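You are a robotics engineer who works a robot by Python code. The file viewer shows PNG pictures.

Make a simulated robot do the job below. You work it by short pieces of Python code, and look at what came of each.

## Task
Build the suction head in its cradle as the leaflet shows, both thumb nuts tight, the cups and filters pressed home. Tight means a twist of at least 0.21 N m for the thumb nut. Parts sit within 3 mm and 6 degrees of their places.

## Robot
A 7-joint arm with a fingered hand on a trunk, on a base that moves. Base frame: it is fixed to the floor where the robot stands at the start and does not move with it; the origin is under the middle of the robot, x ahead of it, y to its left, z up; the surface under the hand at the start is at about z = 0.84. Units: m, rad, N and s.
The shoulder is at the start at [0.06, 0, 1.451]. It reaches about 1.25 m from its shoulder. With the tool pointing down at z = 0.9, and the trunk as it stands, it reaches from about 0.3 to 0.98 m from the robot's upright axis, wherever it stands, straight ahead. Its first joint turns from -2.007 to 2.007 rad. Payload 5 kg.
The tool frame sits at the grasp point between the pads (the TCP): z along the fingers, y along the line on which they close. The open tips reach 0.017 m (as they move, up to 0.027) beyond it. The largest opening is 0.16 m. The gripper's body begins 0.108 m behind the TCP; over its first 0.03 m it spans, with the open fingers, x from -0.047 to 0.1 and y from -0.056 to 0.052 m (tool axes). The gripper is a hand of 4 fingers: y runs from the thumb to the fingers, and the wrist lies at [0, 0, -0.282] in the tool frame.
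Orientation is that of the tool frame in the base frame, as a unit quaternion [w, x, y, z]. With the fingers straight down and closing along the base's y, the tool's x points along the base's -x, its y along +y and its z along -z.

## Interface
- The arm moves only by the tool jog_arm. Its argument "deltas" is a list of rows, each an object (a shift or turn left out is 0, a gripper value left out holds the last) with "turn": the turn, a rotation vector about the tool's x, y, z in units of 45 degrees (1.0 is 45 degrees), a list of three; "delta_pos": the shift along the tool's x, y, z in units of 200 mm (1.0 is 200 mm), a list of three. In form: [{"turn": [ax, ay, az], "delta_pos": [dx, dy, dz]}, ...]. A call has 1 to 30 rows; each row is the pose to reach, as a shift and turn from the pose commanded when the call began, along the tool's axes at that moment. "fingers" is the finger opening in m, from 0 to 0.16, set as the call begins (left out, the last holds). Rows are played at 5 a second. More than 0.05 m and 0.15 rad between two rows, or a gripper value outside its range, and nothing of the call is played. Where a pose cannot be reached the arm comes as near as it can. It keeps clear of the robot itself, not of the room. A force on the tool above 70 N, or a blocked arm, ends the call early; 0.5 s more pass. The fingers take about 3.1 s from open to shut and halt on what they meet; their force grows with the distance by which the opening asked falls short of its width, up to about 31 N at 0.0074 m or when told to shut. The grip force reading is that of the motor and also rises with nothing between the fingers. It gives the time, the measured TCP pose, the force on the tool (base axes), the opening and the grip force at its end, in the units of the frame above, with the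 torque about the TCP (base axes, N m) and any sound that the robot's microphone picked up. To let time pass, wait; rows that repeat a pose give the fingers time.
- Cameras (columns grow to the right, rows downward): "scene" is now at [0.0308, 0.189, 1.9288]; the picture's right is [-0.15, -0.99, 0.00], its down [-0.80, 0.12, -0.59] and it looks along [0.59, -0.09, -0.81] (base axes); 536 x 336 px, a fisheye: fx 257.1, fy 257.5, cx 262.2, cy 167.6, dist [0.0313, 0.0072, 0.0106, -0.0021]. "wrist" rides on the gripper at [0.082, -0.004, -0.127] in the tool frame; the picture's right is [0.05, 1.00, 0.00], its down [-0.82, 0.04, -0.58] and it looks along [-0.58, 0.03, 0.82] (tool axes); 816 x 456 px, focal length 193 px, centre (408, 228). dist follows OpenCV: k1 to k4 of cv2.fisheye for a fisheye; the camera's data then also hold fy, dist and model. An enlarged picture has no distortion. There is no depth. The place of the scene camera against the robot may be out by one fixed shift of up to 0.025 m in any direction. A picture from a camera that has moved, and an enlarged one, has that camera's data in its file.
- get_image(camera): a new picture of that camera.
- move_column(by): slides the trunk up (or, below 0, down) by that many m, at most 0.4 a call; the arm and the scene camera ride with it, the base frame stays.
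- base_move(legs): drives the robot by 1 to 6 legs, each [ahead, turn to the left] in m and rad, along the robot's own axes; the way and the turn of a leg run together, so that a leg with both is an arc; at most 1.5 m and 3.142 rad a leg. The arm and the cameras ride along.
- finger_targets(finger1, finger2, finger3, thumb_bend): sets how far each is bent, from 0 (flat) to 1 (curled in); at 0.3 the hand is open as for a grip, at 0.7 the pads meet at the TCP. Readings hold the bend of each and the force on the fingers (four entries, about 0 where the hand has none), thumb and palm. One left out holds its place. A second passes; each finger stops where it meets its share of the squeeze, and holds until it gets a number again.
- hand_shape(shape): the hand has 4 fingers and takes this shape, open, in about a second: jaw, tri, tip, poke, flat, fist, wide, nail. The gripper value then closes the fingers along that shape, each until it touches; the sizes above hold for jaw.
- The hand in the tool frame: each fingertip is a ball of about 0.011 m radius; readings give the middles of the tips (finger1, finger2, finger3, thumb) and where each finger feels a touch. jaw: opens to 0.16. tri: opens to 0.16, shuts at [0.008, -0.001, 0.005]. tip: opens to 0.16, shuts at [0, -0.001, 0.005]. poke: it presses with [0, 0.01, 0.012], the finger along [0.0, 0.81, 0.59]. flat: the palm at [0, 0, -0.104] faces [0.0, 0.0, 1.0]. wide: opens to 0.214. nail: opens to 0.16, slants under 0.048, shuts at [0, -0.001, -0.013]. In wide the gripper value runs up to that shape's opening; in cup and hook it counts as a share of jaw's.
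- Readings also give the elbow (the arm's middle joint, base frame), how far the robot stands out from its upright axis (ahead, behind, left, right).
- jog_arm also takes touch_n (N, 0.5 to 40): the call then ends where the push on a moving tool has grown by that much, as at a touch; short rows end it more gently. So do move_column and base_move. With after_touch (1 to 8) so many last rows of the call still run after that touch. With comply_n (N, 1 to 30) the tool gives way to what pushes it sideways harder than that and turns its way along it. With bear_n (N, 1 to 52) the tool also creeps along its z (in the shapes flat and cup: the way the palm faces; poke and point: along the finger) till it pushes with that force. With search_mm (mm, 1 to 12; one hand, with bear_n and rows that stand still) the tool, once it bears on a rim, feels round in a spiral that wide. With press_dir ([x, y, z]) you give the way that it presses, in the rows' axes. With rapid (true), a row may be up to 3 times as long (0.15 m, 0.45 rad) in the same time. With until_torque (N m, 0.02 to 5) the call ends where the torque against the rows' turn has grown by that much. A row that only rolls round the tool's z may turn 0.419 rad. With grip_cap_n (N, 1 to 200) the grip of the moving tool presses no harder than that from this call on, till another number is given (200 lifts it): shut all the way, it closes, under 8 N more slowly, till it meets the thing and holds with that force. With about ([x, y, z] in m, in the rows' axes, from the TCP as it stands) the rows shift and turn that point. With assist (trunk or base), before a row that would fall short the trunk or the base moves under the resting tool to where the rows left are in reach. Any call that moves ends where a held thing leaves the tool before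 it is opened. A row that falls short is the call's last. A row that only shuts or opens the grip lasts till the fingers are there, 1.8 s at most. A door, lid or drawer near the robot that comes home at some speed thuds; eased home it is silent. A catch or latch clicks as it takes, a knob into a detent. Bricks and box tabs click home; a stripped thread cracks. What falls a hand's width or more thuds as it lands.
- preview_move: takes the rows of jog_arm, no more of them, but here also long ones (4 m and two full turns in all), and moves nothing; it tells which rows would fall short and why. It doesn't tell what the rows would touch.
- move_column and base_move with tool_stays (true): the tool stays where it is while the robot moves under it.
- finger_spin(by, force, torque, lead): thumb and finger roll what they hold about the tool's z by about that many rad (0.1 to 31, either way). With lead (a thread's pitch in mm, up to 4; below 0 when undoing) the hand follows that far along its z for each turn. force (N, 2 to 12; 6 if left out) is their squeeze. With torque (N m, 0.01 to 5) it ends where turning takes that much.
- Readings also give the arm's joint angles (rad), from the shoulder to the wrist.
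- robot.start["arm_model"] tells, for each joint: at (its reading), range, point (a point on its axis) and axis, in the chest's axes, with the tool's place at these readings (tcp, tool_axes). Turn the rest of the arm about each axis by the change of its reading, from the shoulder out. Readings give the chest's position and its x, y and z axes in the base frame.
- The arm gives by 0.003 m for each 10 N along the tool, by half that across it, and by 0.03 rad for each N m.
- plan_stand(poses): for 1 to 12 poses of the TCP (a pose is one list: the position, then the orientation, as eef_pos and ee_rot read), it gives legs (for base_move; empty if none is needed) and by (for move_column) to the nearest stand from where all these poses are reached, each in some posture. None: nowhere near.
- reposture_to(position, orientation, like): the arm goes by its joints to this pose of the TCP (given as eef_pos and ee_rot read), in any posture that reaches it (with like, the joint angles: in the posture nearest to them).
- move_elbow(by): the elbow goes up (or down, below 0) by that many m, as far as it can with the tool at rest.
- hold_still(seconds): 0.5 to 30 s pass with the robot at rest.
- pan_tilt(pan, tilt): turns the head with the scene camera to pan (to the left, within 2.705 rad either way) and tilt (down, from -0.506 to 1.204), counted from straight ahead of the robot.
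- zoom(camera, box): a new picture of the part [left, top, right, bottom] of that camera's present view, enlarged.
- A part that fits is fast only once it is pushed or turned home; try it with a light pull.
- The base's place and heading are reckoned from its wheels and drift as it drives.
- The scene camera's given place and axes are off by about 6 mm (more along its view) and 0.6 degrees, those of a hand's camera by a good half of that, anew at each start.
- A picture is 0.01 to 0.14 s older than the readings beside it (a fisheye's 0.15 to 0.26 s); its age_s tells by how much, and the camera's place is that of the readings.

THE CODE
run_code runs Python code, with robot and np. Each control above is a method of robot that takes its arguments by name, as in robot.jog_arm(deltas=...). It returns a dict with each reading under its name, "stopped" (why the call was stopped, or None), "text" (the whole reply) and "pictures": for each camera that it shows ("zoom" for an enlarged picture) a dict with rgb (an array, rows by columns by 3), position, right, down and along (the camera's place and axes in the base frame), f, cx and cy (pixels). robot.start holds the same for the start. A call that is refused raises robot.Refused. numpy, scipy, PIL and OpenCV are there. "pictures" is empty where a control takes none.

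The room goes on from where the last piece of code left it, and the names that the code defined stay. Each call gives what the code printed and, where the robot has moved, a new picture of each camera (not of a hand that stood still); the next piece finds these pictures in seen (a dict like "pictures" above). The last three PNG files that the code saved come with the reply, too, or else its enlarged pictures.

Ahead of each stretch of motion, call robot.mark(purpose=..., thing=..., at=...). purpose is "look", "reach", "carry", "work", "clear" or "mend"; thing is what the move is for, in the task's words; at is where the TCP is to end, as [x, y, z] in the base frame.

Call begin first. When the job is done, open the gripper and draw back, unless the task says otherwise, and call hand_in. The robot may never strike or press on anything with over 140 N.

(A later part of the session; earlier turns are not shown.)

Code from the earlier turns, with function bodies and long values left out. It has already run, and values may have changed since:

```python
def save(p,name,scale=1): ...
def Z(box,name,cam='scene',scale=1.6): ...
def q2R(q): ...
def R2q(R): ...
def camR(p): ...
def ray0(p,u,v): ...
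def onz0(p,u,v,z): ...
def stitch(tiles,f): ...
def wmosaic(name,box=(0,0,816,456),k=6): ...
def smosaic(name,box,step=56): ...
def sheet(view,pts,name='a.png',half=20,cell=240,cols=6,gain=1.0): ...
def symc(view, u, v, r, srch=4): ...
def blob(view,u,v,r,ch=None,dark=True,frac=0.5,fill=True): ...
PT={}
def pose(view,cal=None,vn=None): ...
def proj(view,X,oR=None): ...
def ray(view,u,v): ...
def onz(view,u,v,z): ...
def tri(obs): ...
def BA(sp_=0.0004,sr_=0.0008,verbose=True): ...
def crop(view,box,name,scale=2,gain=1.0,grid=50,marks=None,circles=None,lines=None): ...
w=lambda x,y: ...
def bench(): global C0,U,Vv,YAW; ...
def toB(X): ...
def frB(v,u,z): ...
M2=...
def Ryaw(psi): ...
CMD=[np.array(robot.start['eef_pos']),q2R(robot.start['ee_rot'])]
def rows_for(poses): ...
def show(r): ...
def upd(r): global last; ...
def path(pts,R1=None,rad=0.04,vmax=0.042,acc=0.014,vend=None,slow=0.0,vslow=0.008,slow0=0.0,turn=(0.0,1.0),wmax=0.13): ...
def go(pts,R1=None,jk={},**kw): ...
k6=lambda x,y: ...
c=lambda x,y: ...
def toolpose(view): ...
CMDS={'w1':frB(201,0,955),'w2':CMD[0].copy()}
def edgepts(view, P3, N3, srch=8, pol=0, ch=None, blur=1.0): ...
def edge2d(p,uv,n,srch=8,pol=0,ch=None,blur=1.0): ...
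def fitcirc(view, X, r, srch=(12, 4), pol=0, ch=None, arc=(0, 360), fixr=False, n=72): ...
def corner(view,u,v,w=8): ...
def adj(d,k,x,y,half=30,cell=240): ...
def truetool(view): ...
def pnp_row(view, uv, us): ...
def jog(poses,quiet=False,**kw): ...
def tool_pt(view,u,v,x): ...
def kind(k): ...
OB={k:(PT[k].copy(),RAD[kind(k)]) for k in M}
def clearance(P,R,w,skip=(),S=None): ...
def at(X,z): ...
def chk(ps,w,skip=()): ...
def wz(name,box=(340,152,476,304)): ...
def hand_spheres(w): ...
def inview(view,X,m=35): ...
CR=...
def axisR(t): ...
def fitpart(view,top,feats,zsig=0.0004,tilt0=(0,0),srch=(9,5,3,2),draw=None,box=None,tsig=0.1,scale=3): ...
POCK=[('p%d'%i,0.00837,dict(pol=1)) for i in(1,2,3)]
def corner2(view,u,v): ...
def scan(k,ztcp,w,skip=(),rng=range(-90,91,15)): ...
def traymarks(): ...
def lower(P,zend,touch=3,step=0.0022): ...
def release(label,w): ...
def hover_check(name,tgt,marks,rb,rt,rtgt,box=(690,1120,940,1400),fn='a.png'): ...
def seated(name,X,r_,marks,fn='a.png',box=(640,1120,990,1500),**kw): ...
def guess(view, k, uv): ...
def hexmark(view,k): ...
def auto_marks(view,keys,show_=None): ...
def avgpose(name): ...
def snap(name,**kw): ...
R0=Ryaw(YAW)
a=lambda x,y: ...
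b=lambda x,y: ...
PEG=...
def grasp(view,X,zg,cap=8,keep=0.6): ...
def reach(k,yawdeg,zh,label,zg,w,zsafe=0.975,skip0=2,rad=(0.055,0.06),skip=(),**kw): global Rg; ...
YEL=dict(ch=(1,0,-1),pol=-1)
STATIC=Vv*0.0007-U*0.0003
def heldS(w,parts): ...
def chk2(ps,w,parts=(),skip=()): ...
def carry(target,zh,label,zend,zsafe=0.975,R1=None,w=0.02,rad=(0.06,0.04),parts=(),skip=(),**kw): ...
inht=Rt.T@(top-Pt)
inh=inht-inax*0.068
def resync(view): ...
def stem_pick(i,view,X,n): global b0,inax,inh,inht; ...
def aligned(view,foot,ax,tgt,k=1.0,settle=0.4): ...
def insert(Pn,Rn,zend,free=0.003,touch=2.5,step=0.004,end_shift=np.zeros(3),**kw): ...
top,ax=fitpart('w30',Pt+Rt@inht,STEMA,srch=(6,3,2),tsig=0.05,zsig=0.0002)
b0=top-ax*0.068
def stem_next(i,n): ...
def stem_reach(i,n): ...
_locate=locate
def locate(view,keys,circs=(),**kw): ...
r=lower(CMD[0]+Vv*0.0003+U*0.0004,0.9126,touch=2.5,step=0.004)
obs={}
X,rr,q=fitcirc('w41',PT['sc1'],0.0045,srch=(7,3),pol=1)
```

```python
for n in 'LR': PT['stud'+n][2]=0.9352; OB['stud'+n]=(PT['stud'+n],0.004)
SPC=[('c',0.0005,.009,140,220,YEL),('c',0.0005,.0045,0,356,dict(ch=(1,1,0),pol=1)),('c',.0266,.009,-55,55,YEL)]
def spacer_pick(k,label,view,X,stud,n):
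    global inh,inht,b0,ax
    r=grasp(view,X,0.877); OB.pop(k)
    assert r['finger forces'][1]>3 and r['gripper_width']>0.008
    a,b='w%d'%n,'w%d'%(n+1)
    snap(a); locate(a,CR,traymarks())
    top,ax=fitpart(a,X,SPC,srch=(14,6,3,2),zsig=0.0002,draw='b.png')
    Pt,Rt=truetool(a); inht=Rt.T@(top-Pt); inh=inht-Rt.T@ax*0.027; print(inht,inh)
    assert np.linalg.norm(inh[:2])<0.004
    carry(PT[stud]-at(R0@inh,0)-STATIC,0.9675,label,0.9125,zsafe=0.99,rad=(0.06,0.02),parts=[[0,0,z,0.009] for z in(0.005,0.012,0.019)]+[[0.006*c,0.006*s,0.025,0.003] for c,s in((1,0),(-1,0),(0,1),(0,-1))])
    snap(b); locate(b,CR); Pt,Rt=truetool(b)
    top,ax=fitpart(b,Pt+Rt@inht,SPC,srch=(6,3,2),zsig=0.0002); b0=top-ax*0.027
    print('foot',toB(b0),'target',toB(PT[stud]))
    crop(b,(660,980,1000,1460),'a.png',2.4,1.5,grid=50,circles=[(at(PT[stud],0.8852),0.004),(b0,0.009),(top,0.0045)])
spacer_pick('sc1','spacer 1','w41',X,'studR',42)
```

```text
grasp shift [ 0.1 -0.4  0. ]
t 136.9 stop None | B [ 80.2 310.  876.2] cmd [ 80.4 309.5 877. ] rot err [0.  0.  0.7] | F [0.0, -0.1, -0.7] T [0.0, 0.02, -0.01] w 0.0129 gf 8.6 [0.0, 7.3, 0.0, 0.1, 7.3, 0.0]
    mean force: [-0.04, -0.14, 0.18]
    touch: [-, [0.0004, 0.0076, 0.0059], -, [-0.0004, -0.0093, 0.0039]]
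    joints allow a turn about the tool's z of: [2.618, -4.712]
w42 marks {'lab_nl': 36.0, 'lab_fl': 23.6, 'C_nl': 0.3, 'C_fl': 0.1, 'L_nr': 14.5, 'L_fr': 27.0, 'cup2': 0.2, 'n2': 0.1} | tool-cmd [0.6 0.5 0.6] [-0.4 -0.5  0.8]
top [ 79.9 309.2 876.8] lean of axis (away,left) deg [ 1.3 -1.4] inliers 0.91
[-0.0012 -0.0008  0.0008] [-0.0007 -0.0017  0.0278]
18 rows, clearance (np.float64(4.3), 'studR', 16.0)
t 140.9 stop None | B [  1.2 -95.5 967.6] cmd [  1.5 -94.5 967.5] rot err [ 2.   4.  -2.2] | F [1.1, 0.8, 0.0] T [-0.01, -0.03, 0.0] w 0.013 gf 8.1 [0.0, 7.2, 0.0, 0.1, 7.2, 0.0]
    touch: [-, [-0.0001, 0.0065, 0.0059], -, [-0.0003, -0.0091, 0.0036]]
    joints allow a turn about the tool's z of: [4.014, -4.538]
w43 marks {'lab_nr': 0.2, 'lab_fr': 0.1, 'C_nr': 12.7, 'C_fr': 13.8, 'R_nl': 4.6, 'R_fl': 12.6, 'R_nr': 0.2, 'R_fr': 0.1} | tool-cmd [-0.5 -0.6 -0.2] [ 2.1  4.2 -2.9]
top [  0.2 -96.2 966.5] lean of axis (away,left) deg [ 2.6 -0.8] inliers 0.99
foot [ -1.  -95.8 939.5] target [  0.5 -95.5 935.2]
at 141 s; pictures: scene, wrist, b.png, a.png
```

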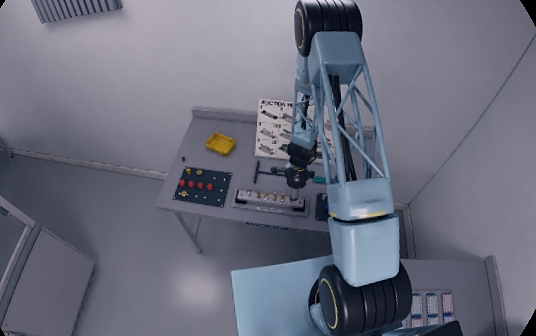

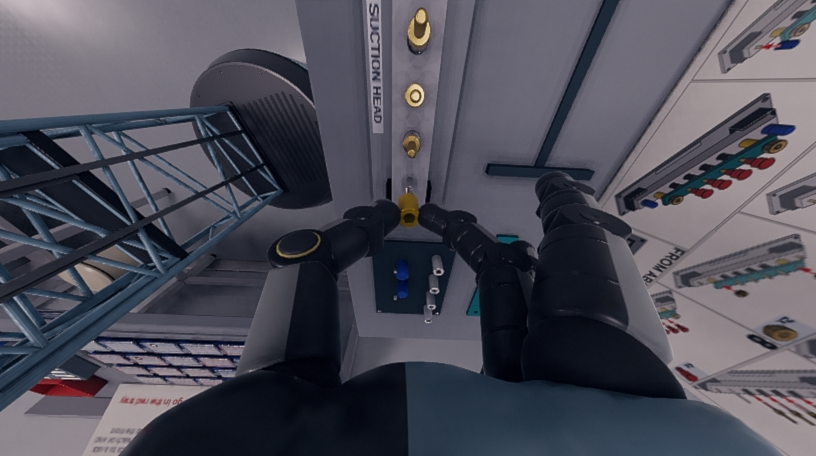

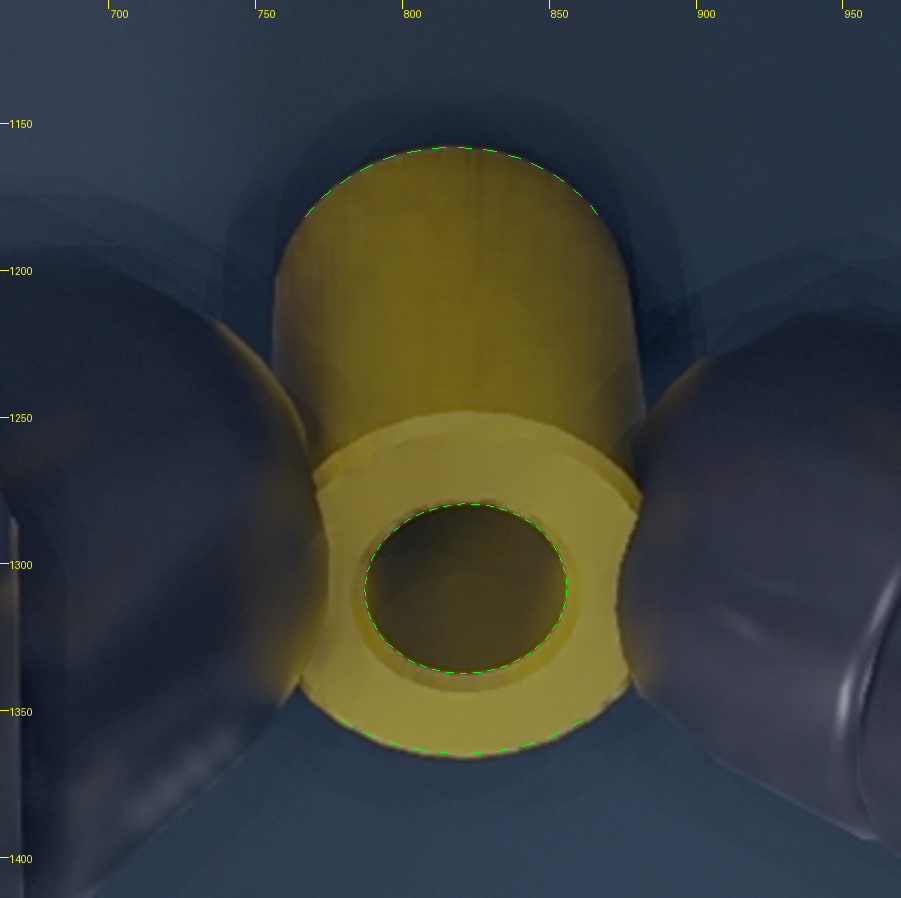

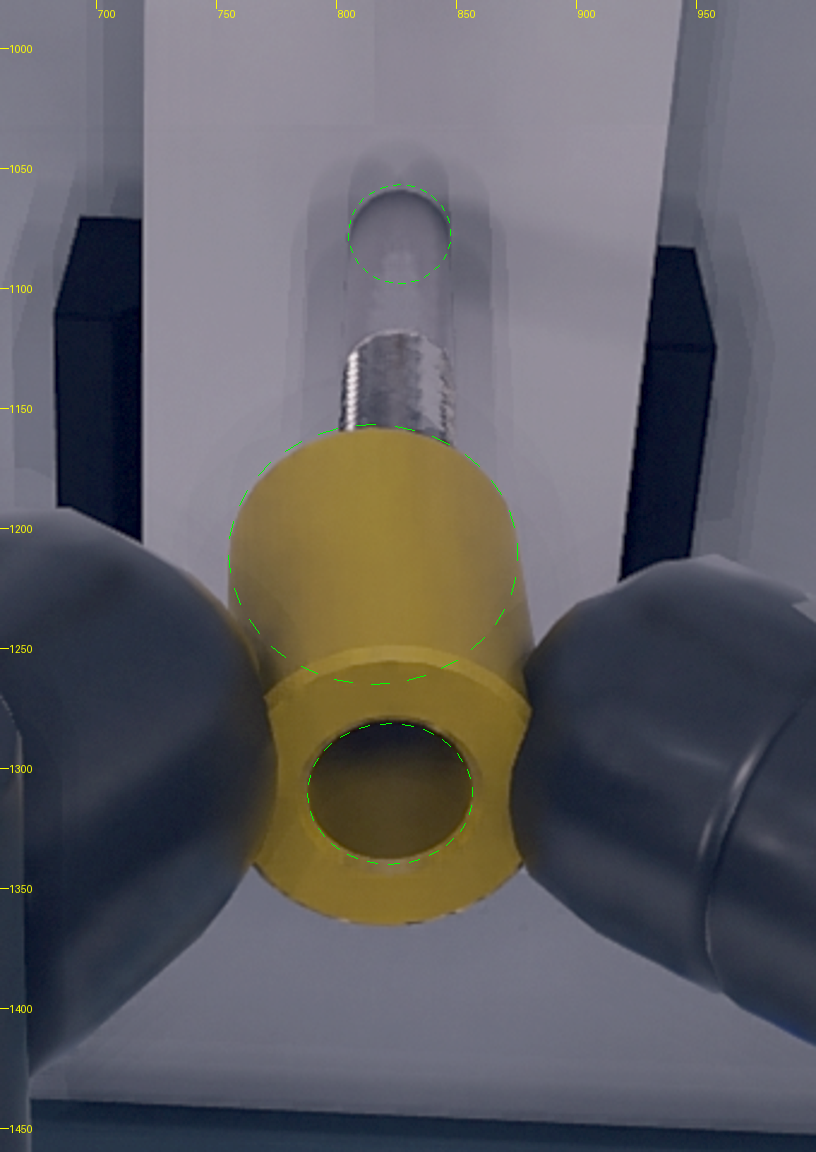

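```python
Pn,Rn=aligned('w43',b0,ax,PT['studR']-U*0.0002); print(toB(Pn),toB(CMD[0]))
r=insert(Pn,Rn,0.9128,free=0.0025,step=0.0045)
snap('w44'); locate('w44',CR)
crop('w44',(660,1020,1000,1580),'a.png',2.0,1.5,grid=50,circles=[(at(PT['studR'],0.8852),0.009),(PT['studR'],0.003)])
```

```text
[  1.2 -94.1 967.5] [  1.5 -94.5 967.5]
t 144.2 stop None | B [  2.2 -96.  913.1] cmd [  1.2 -94.1 912.8] rot err [ 2.3 -2.2 -6.5] | F [-0.8, -0.5, 0.0] T [0.02, 0.03, 0.0] w 0.013 gf 8.1 [0.0, 7.1, 0.0, 0.0, 7.5, 0.0]
    touch: [-, [0.0002, 0.007, 0.0052], -, [-0.0005, -0.0089, 0.0038]]
    joints allow a turn about the tool's z of: [4.712, -4.887]
w44 marks {'lab_nr': 0.0, 'lab_fr': 0.1, 'C_nr': 9.5, 'C_fr': 0.2, 'R_nl': 0.1, 'R_fl': 0.1, 'R_nr': 0.1, 'R_fr': 0.1} | tool-cmd [ 0.9 -0.6  0.6] [ 0.8 -2.5 -4. ]
at 144 s; pictures: scene, wrist, a.png
```

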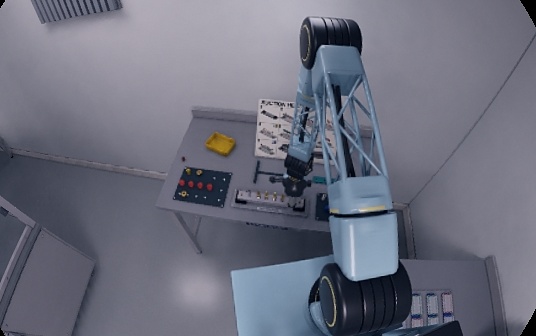

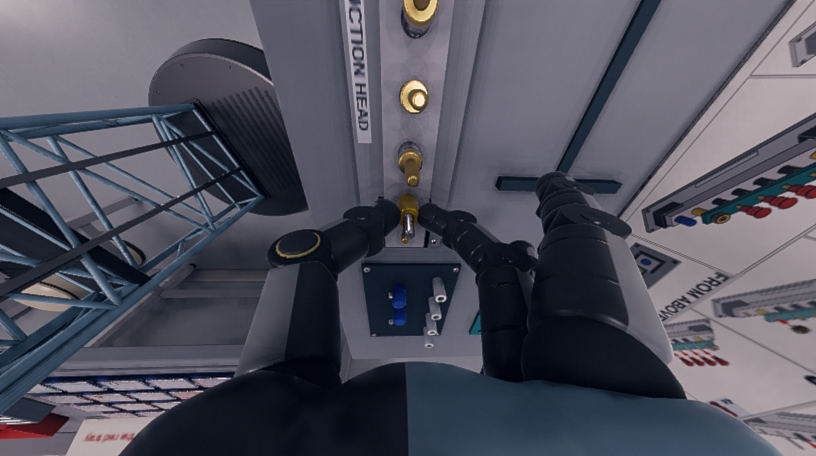

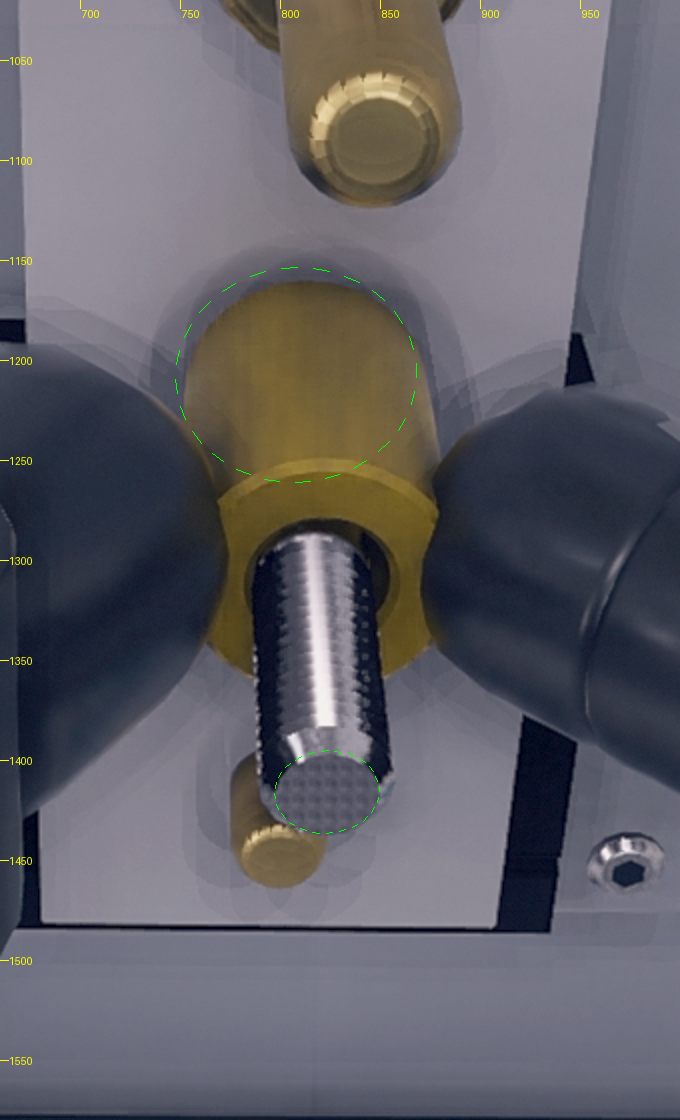

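```python
release('spacer 1',0.032); OB['spacerR']=(at(PT['studR'],0.9123),0.009)
snap('w45'); locate('w45',CR)
top,ax=fitpart('w45',at(PT['studR'],0.9122),[('c',0.0005,.009,90,140,YEL),('c',0.0005,.009,220,270,YEL),('c',.0266,.009,-70,70,YEL)],srch=(10,5,3,2),zsig=0.0003,draw='c.png')
reach('sc2',0,0.902,'spacer 2',0.877,0.032,zsafe=0.978,rad=(0.03,0.06))
snap('w46'); locate('w46',CR,traymarks())
X,rr,q=fitcirc('w46',PT['sc2'],0.0045,srch=(7,3),pol=1); print(toB(X),toB(PT['sc2']),rr,q)
assert q>0.8 and np.linalg.norm(X-PT['sc2'])<0.0015
spacer_pick('sc2','spacer 2','w46',X,'studL',47)
```

```text
w45 marks {'lab_nr': 0.2, 'lab_fr': 0.3, 'C_nr': 7.6, 'C_fr': 0.2, 'R_nl': 0.1, 'R_fl': 0.1, 'R_nr': 0.0, 'R_fr': 0.2} | tool-cmd [ 1.  -0.5  0.5] [ 1.1 -3.  -3.9]
top [  1.3 -96.4 912.2] lean of axis (away,left) deg [ 0.2 -0.4] inliers 1.00
20 rows, clearance (np.float64(11.8), 'sc2', 17)
t 150.4 stop None | B [100.5 429.2 902.3] cmd [100.  430.3 902. ] rot err [ 0.   0.  -0.6] | F [1.3, 0.0, 0.0] T [0.0, 0.0, 0.01] w 0.0316 gf 0.1 [0.0, 0.0, 0.0, 0.0, 0.1, 0.1]
    joints allow a turn about the tool's z of: [2.618, -4.014]
w46 marks {'lab_nl': 10.4, 'lab_fl': 14.8, 'C_nl': 0.8, 'C_fl': 4.5, 'L_nr': 7.5, 'L_fr': 4.2, 'L_fl': 1.9, 'cup1': 3.1, 'cup2': 2.2, 'cup4': 1.1, 'sc2': 0.3} | tool-cmd [1.  0.1 0.2] [-1.5  5.2 -5. ]
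[100.8 430.  876.7] [100.7 430.  876.7] 0.004461399646799552 0.8888888888888888
grasp shift [ 0.2 -0.3  0. ]
t 153.4 stop None | B [ 99.9 429.2 875.5] cmd [100.3 429.9 877. ] rot err [ 0.   0.  -0.6] | F [-0.2, 0.5, -0.1] T [-0.03, 0.01, 0.0] w 0.0131 gf 7.8 [0.1, 6.4, 0.0, 0.0, 6.5, 0.0]
    mean force: [0.0, -0.13, 0.02]
    touch: [-, [-0.0007, 0.0083, 0.0063], -, [-0.0005, -0.0079, 0.004]]
    joints allow a turn about the tool's z of: [2.618, -4.014]
w47 marks {'C_nl': 8.4, 'C_fl': 0.1, 'L_nr': 3.6, 'L_fr': 0.1, 'L_fl': 0.5, 'cup4': 0.4, 'n2': 0.2} | tool-cmd [ 1.4 -0.  -0.3] [-0.1  0.3 -1.2]
top [101.8 429.4 876.8] lean of axis (away,left) deg [ 1.9 -0.8] inliers 0.87
[-0.0006  0.0001 -0.0001] [-0.0002 -0.0008  0.0269]
16 rows, clearance (np.float64(4.3), 'studL', 14.0)
t 157.0 stop None | B [  1.3  96.2 966. ] cmd [  0.6  97.  967.5] rot err [ 0.   0.  -0.6] | F [0.8, -0.5, -0.6] T [0.02, -0.02, -0.01] w 0.0133 gf 8.0 [0.0, 6.3, 0.0, 0.1, 6.3, 0.0]
    touch: [-, [-0.0004, 0.0095, 0.0058], -, [-0.0003, -0.0079, 0.004]]
    joints allow a turn about the tool's z of: [3.491, -4.538]
w48 marks {'lab_nl': 0.4, 'lab_fl': 3.2, 'lab_nr': 8.8, 'lab_fr': 0.5, 'C_nr': 0.1, 'C_fr': 0.0, 'C_nl': 0.1, 'C_fl': 0.3, 'R_nl': 0.2, 'R_fl': 0.1, 'R_nr': 0.2, 'R_fr': 0.1, 'L_nr': 0.2} | tool-cmd [ 1.4 -0.3  0.3] [-0.8  0.1 -1. ]
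top [  2.3  96.2 967.9] lean of axis (away,left) deg [ 1.8 -0.6] inliers 0.97
foot [  1.4  96.5 940.9] target [  0.5  96.5 935.2]
at 157 s; pictures: scene, wrist, c.png, b.png, a.png
```

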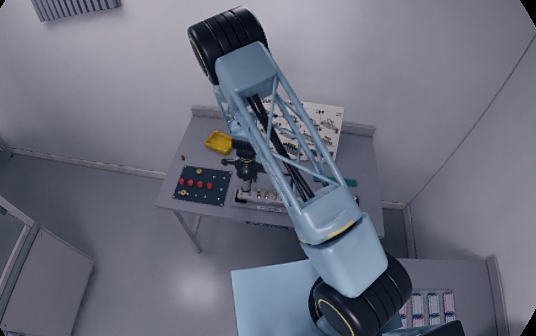

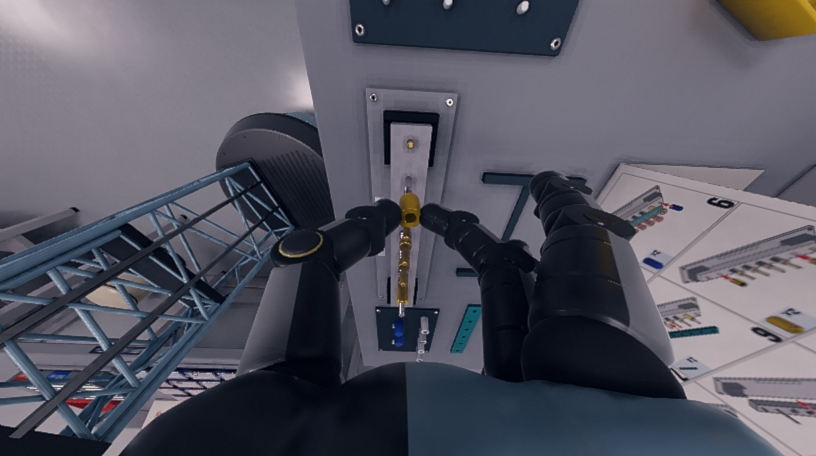

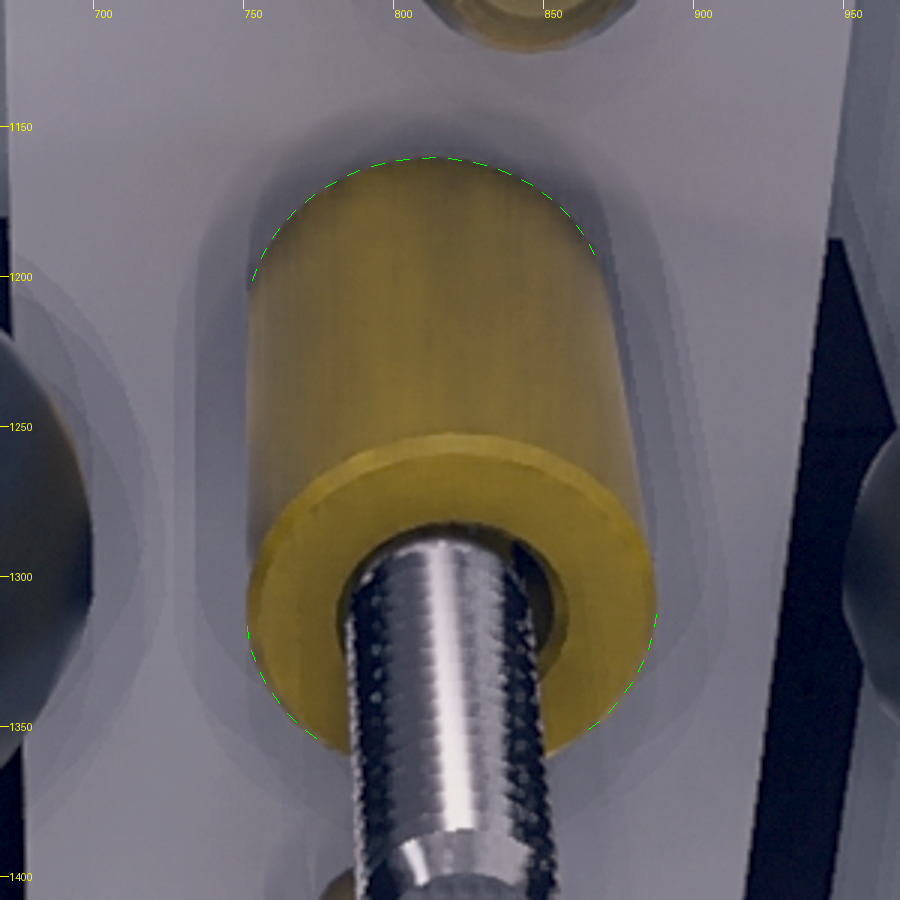

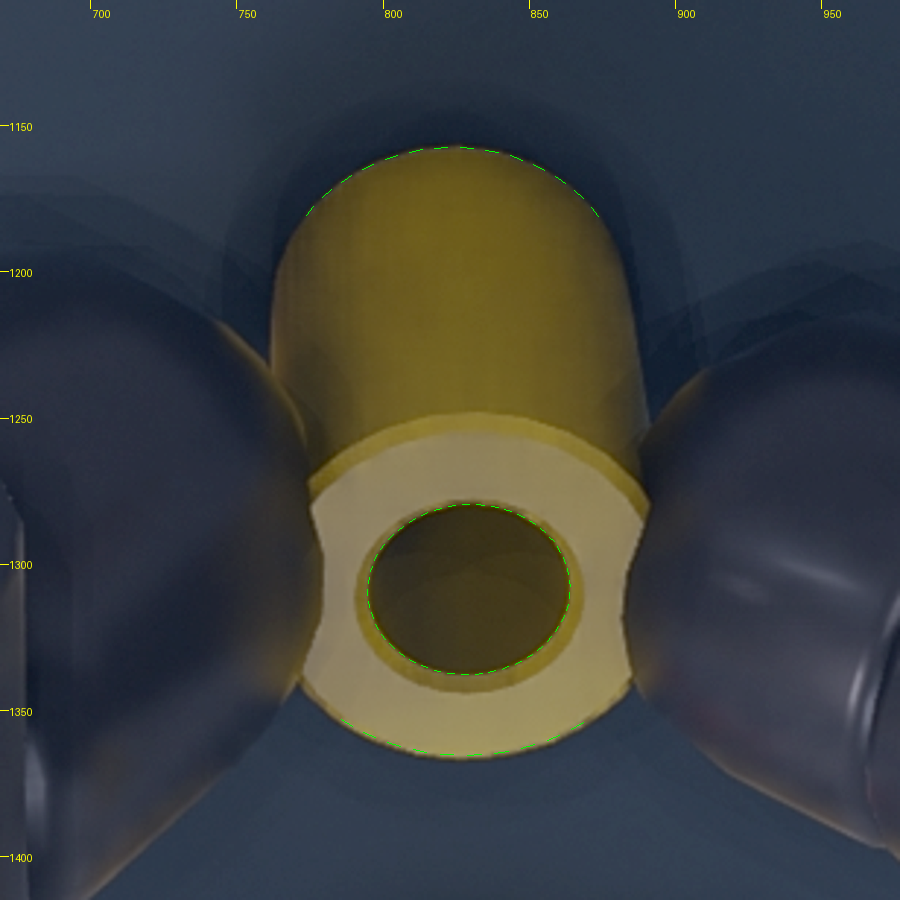

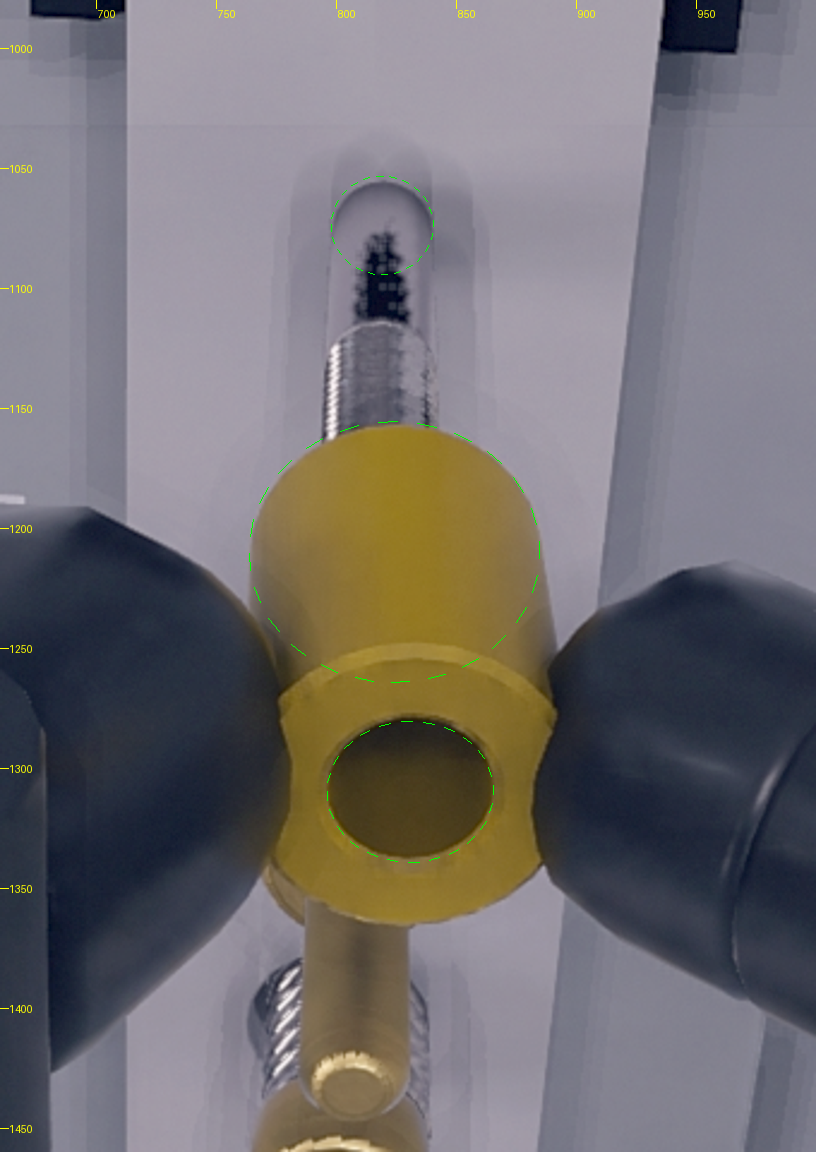

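```python
Pn,Rn=aligned('w48',b0,ax,PT['studL']); print(toB(Pn),toB(CMD[0]))
r=insert(Pn,Rn,0.9121,free=0.003,step=0.0045)
snap('w49'); locate('w49',CR)
crop('w49',(660,1020,1000,1580),'a.png',2.0,1.5,grid=50,circles=[(at(PT['studL'],0.8852),0.009),(PT['studL'],0.003)])
crop('w28',(1200,350,1632,1650),'b.png',1.0,1.4,grid=100)
crop('w0',(280,990,1020,1360),'c.png',2.0,1.4,grid=50)
```

```text
[ -0.9  97.2 967.5] [  0.6  97.  967.5]
t 160.5 stop None | B [ -0.4  95.9 911.8] cmd [ -0.9  97.2 912.1] rot err [ 1.2  1.7 -3.4] | F [0.4, -1.5, 0.0] T [-0.03, 0.01, -0.01] w 0.0131 gf 7.9 [0.0, 7.1, 0.0, 0.0, 6.5, 0.0]
    touch: [-, [-0.0003, 0.0085, 0.0058], -, [0.0, -0.0079, 0.0033]]
    joints allow a turn about the tool's z of: [3.491, -4.712]
w49 marks {'lab_nl': 10.7, 'lab_fl': 15.9, 'lab_nr': 0.4, 'lab_fr': 0.1, 'C_nr': 0.0, 'C_fr': 0.0, 'C_nl': 0.1, 'C_fl': 0.1, 'R_nl': 0.1, 'R_fl': 0.1} | tool-cmd [ 0.7 -0.2  0.2] [ 1.1  0.4 -1.3]
at 161 s; pictures: scene, wrist, a.png, b.png, c.png
```

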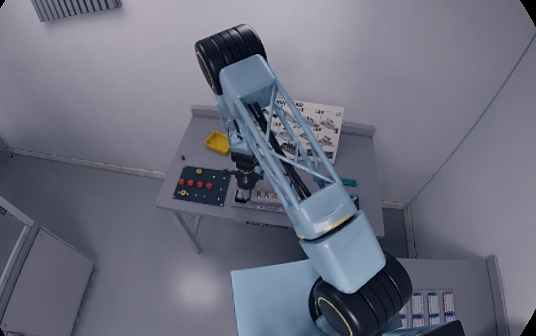

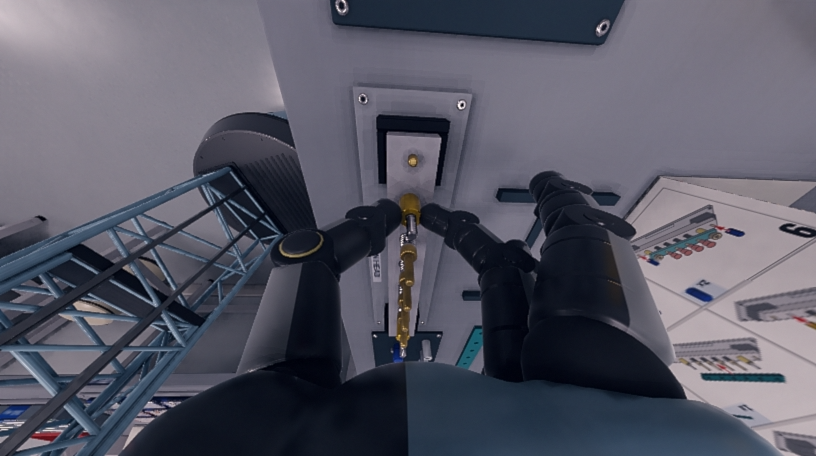

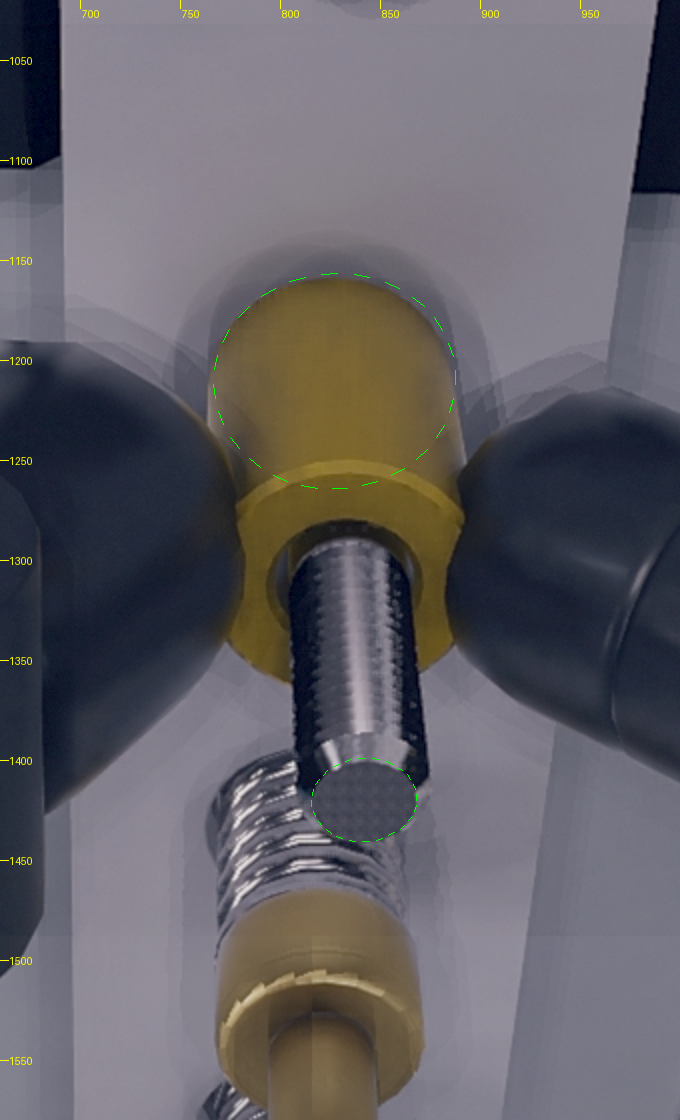

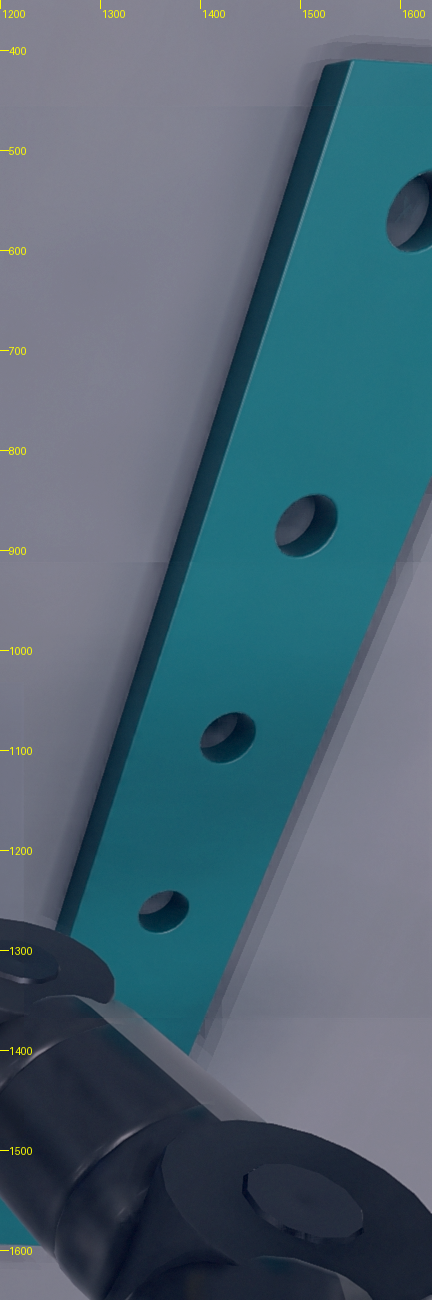

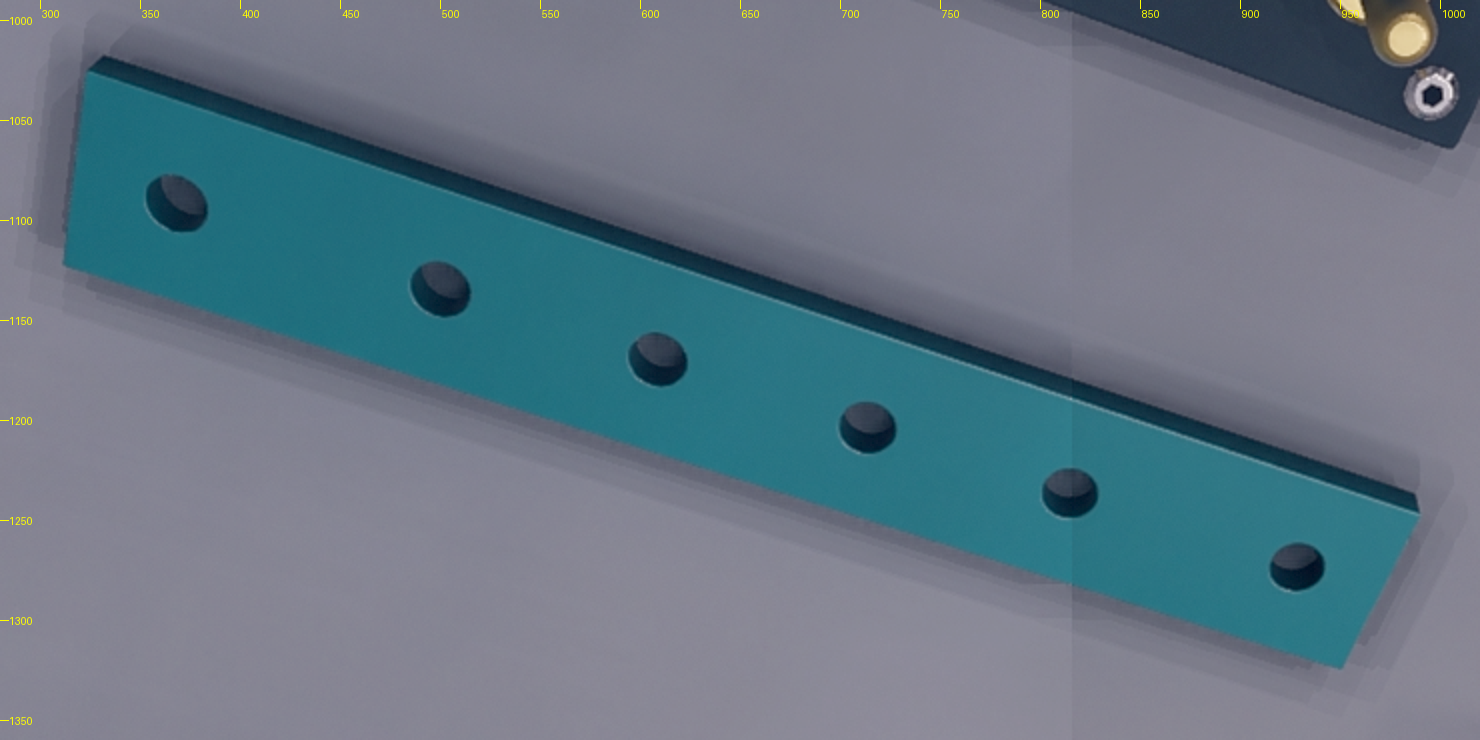

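```python
c=lambda x,y:(280+x/2,990+y/2); zP=PT['P1'][2]
for q in[(87,72),(63,265),(1420,514),(1342,669)]: print(toB(onz('w0',*c(*q),zP)))
def zat(view,u,v,vb):  # height where the ray meets the bench plane v=vb
    o,d=ray(view,u,v); t=(vb/1000-(o-C0)@Vv)/(d@Vv); return toB(o+t*d)
vn=toB(onz('w28',1200+244,350+315,zP)); print(vn)
print(zat('w28',1200+324,350+66,vn[0]),zat('w0',*c(104,55),vn[0]),zat('w0',*c(1415,493),vn[0]))
print(toB(tri({'s0':M2['rail_bot'][0],'w0':M2['rail_bot'][1]})[0]))
print([toB(PT['P%d'%i]) for i in range(1,7)])
```

```text
[ 146.2 -418.4  851.4]
[ 179.6 -418.5  851.4]
[ 146.1 -195.   851.4]
[ 179.6 -194.7  851.4]
[ 142.2 -224.3  851.4]
[ 142.2 -195.7  852.2] [ 142.2 -415.9  852.4] [ 142.2 -197.9  852.5]
[ 99.5 -95.7 844.3]
[array([ 162.9, -210.6,  851.4]), array([ 162.9, -252.6,  851.4]), array([ 163. , -288.6,  851.4]), array([ 162.9, -324.6,  851.4]), array([ 162.8, -360.6,  851.4]), array([ 162.8, -402.6,  851.4])]
at 161 s; pictures: none, as the robot has not moved
```

```python
print(zat('w28',1200+324,350+66,145.9),zat('w0',*c(104,55),145.9),zat('w0',*c(1415,493),145.9))
robot.mark(purpose='clear',thing='spacer 2',at=CMD[0].tolist())
r=robot.hand_shape(shape='nail'); upd(r); show(r); print(r['fingertips'],r['bend'])
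OB['spacerL']=(at(PT['studL'],0.9123),0.009)
snap('w50'); locate('w50',CR)
top,ax=fitpart('w50',at(PT['studL'],0.9122),[('c',0.0005,.009,90,140,YEL),('c',0.0005,.009,220,270,YEL),('c',.0266,.009,-70,70,YEL)],srch=(10,5,3,2),zsig=0.0003,draw='c.png')
Z([232,172,308,222],'b.png',scale=2)
```

```text
[ 145.9 -194.9  844.1] [ 145.9 -418.3  844.3] [ 145.9 -195.1  844.4]
t 161.4 stop None | B [ -0.6  96.2 911.7] cmd [ -0.9  97.2 912.1] rot err [ 1.2  1.7 -3.4] | F [-0.2, 0.0, 0.5] T [-0.02, 0.04, 0.0] w 0.16 gf 0.1 [0.1, 0.0, 0.0, 0.0, 0.0, 0.1]
[[0.03, 0.1175, -0.0092], [0.0002, 0.0839, 0.0094], [-0.0298, 0.1228, -0.0126], [0.0004, -0.0853, 0.0077]] [0.06, 0.33, 0.03, 0.32]
w50 marks {'lab_nl': 0.3, 'lab_fl': 0.2, 'lab_nr': 0.4, 'lab_fr': 0.2, 'C_nr': 0.0, 'C_fr': 0.1, 'C_nl': 0.2, 'C_fl': 0.2, 'R_nl': 0.1, 'R_fl': 0.1} | tool-cmd [ 0.5  0.1 -0.1] [ 1.1  0.3 -1.4]
top [ -0.   96.3 912.2] lean of axis (away,left) deg [ 0.1 -0.3] inliers 1.00
at 161 s; pictures: scene, wrist, c.png, b.png
```

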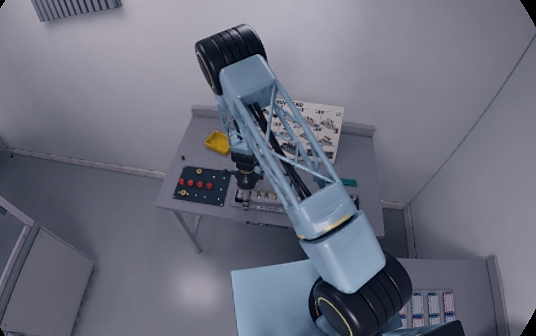

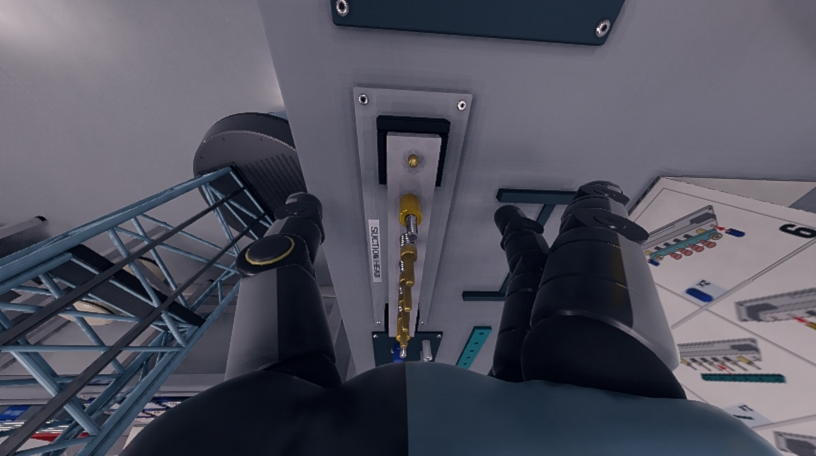

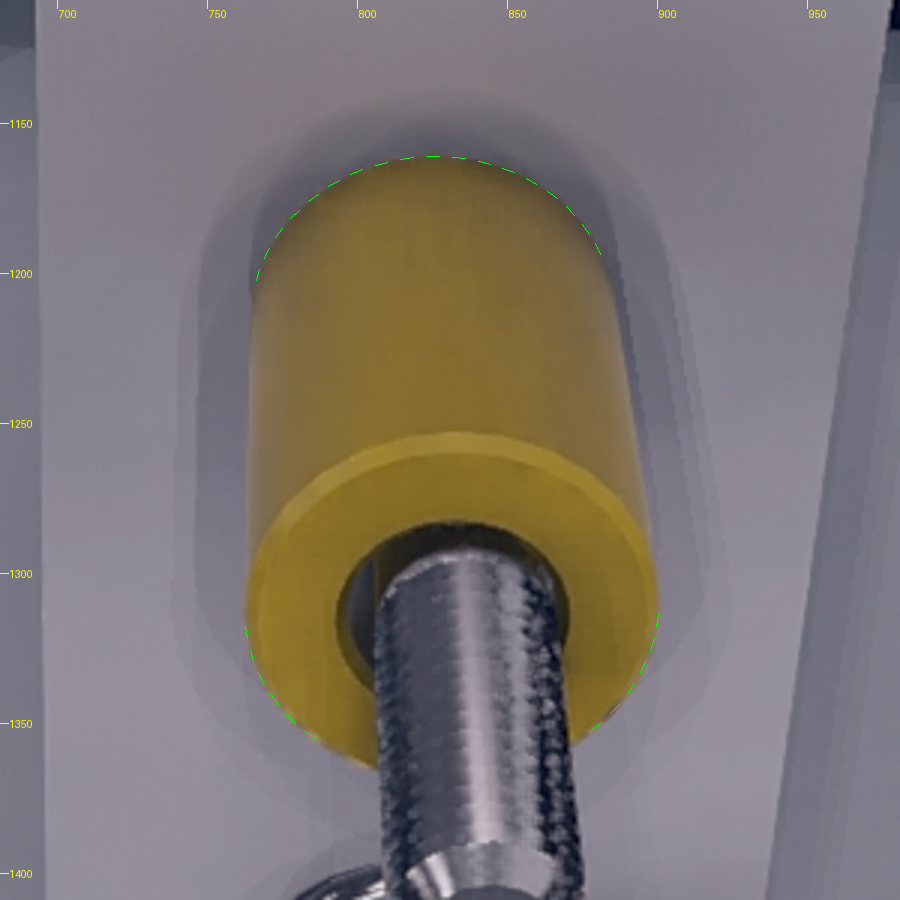

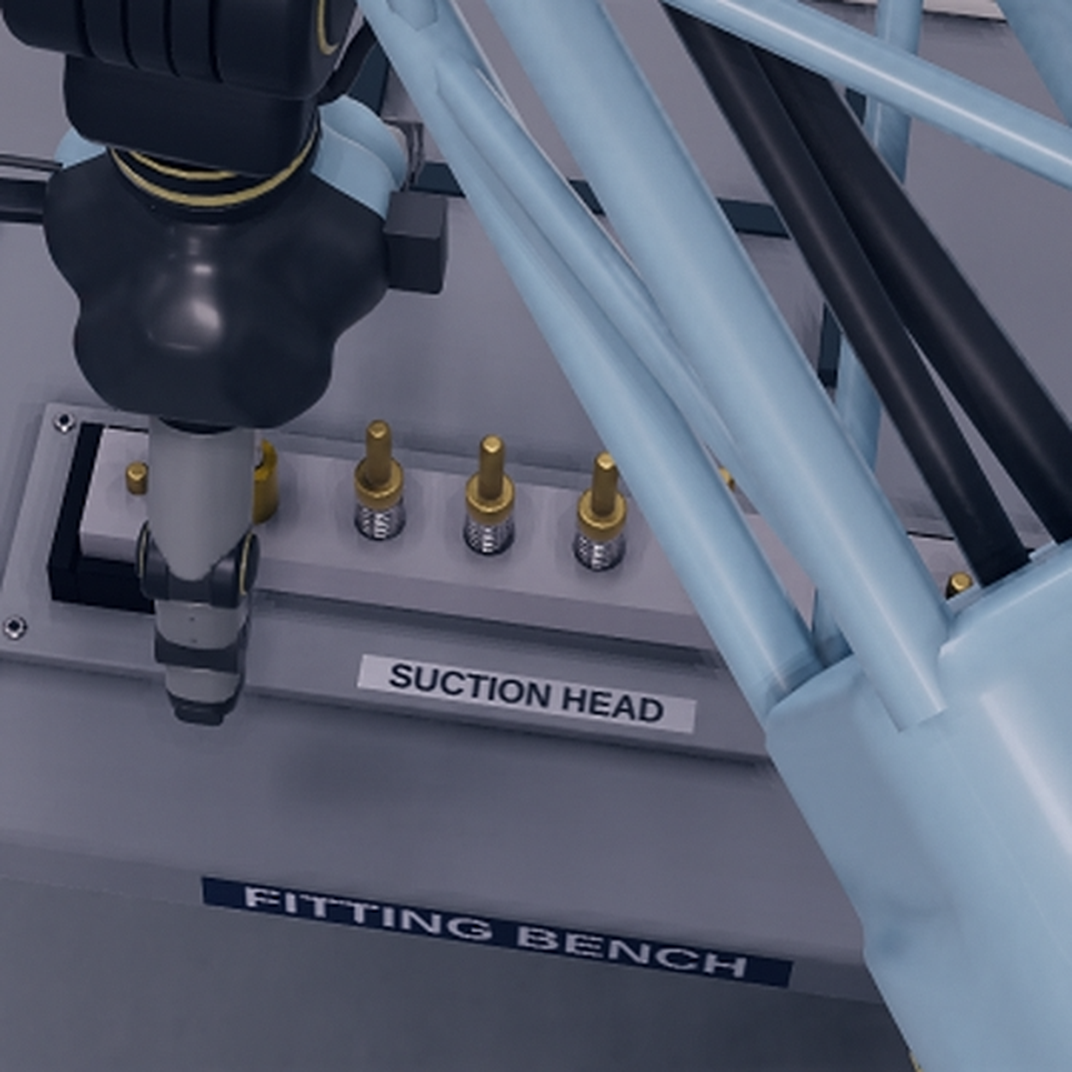

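```python
PC=np.mean([PT['P%d'%i] for i in range(1,7)],0); print(toB(PC))
robot.mark(purpose='reach',thing='plate',at=at(PC,0.861).tolist())
r=robot.hand_shape(shape='jaw'); upd(r)
def jaw_spheres(w):
    S=[]
    def cap(a,b,ra,rb,n=7):
        for t in np.linspace(0,1,n): S.append(np.r_[np.array(a)*(1-t)+np.array(b)*t,ra*(1-t)+rb*t])
    for x in(-.03,0,.03):
        y=w/2+0.0105; cap([x,y,.006],[x,y+.019,-.017],.011,.0145); cap([x,y+.019,-.017],[x,y+.033,-.055],.0145,.018)
    y=-(w/2+0.012); cap([0,y,.004],[0,y-.011,-.022],.0125,.017); cap([0,y-.011,-.022],[0,y-.033,-.056],.017,.02)
    return np.array(S)
tip_spheres=hand_spheres; hand_spheres=jaw_spheres
h=at(PC,0.885)-STATIC; Rg=R0
ps=path([at(CMD[0],0.975),frB(110,-170,975),at(h,0.945),h],R0,rad=[0.03,0.1,0.05],vmax=0.04,acc=0.011,turn=(0.05,0.6)); print(len(ps),chk2(ps[1:],0.05),chk2(ps[1:],0.1),[toB(p).tolist() for p,_ in ps])
assert chk2(ps[1:],0.05)[0]>5
r=jog(ps,fingers=0.048); print(r['fingertips'])
snap('w51'); locate('w51',CR)
crop('w51',(0,300,1632,1900),'a.png',0.8,1.5,grid=100,circles=[(PT['P%d'%i],0.0048) for i in range(1,7)])
```

```text
[ 162.9 -306.6  851.4]
17 (np.float64(17.3), 'stem_p2', 3.3333333333333335) (np.float64(17.4), 'stem_p4', 5.0) [[-0.9, 97.2, 919.3], [-0.9, 97.2, 937.1], [1.0, 92.6, 964.5], [14.2, 60.8, 975.0], [29.2, 24.6, 975.0], [44.2, -11.6, 975.0], [59.3, -47.8, 975.0], [74.3, -83.9, 975.0], [89.2, -120.2, 974.1], [103.9, -156.4, 971.9], [118.3, -192.6, 968.0], [132.4, -228.6, 962.0], [146.2, -264.5, 954.1], [157.6, -294.4, 935.5], [161.7, -305.1, 909.9], [162.2, -306.3, 892.2], [162.2, -306.3, 885.0]]
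t 166.4 stop None | B [ 162.5 -306.4  884.2] cmd [ 162.2 -306.3  885. ] rot err [-1.6 -1.2  0.6] | F [0.5, -0.5, 0.2] T [-0.01, -0.01, 0.0] w 0.0481 gf 0.0 [0.0, 0.1, 0.0, 0.1, 0.0, 0.0]
    joints allow a turn about the tool's z of: [4.014, -3.665]
[[0.0296, 0.0341, 0.0059], [0.0002, 0.0334, 0.0058], [-0.0296, 0.0332, 0.0066], [-0.0004, -0.0357, 0.0041]]
w51 marks {'R_fl': 0.2, 'R_fr': 0.2, 'P1': 0.3, 'P2': 0.1, 'P3': 0.6, 'P4': 0.1, 'P5': 0.3, 'P6': 0.0} | tool-cmd [0.5 0.1 0.4] [-2.1 -1.7  1.7]
at 166 s; pictures: scene, wrist, a.png
```

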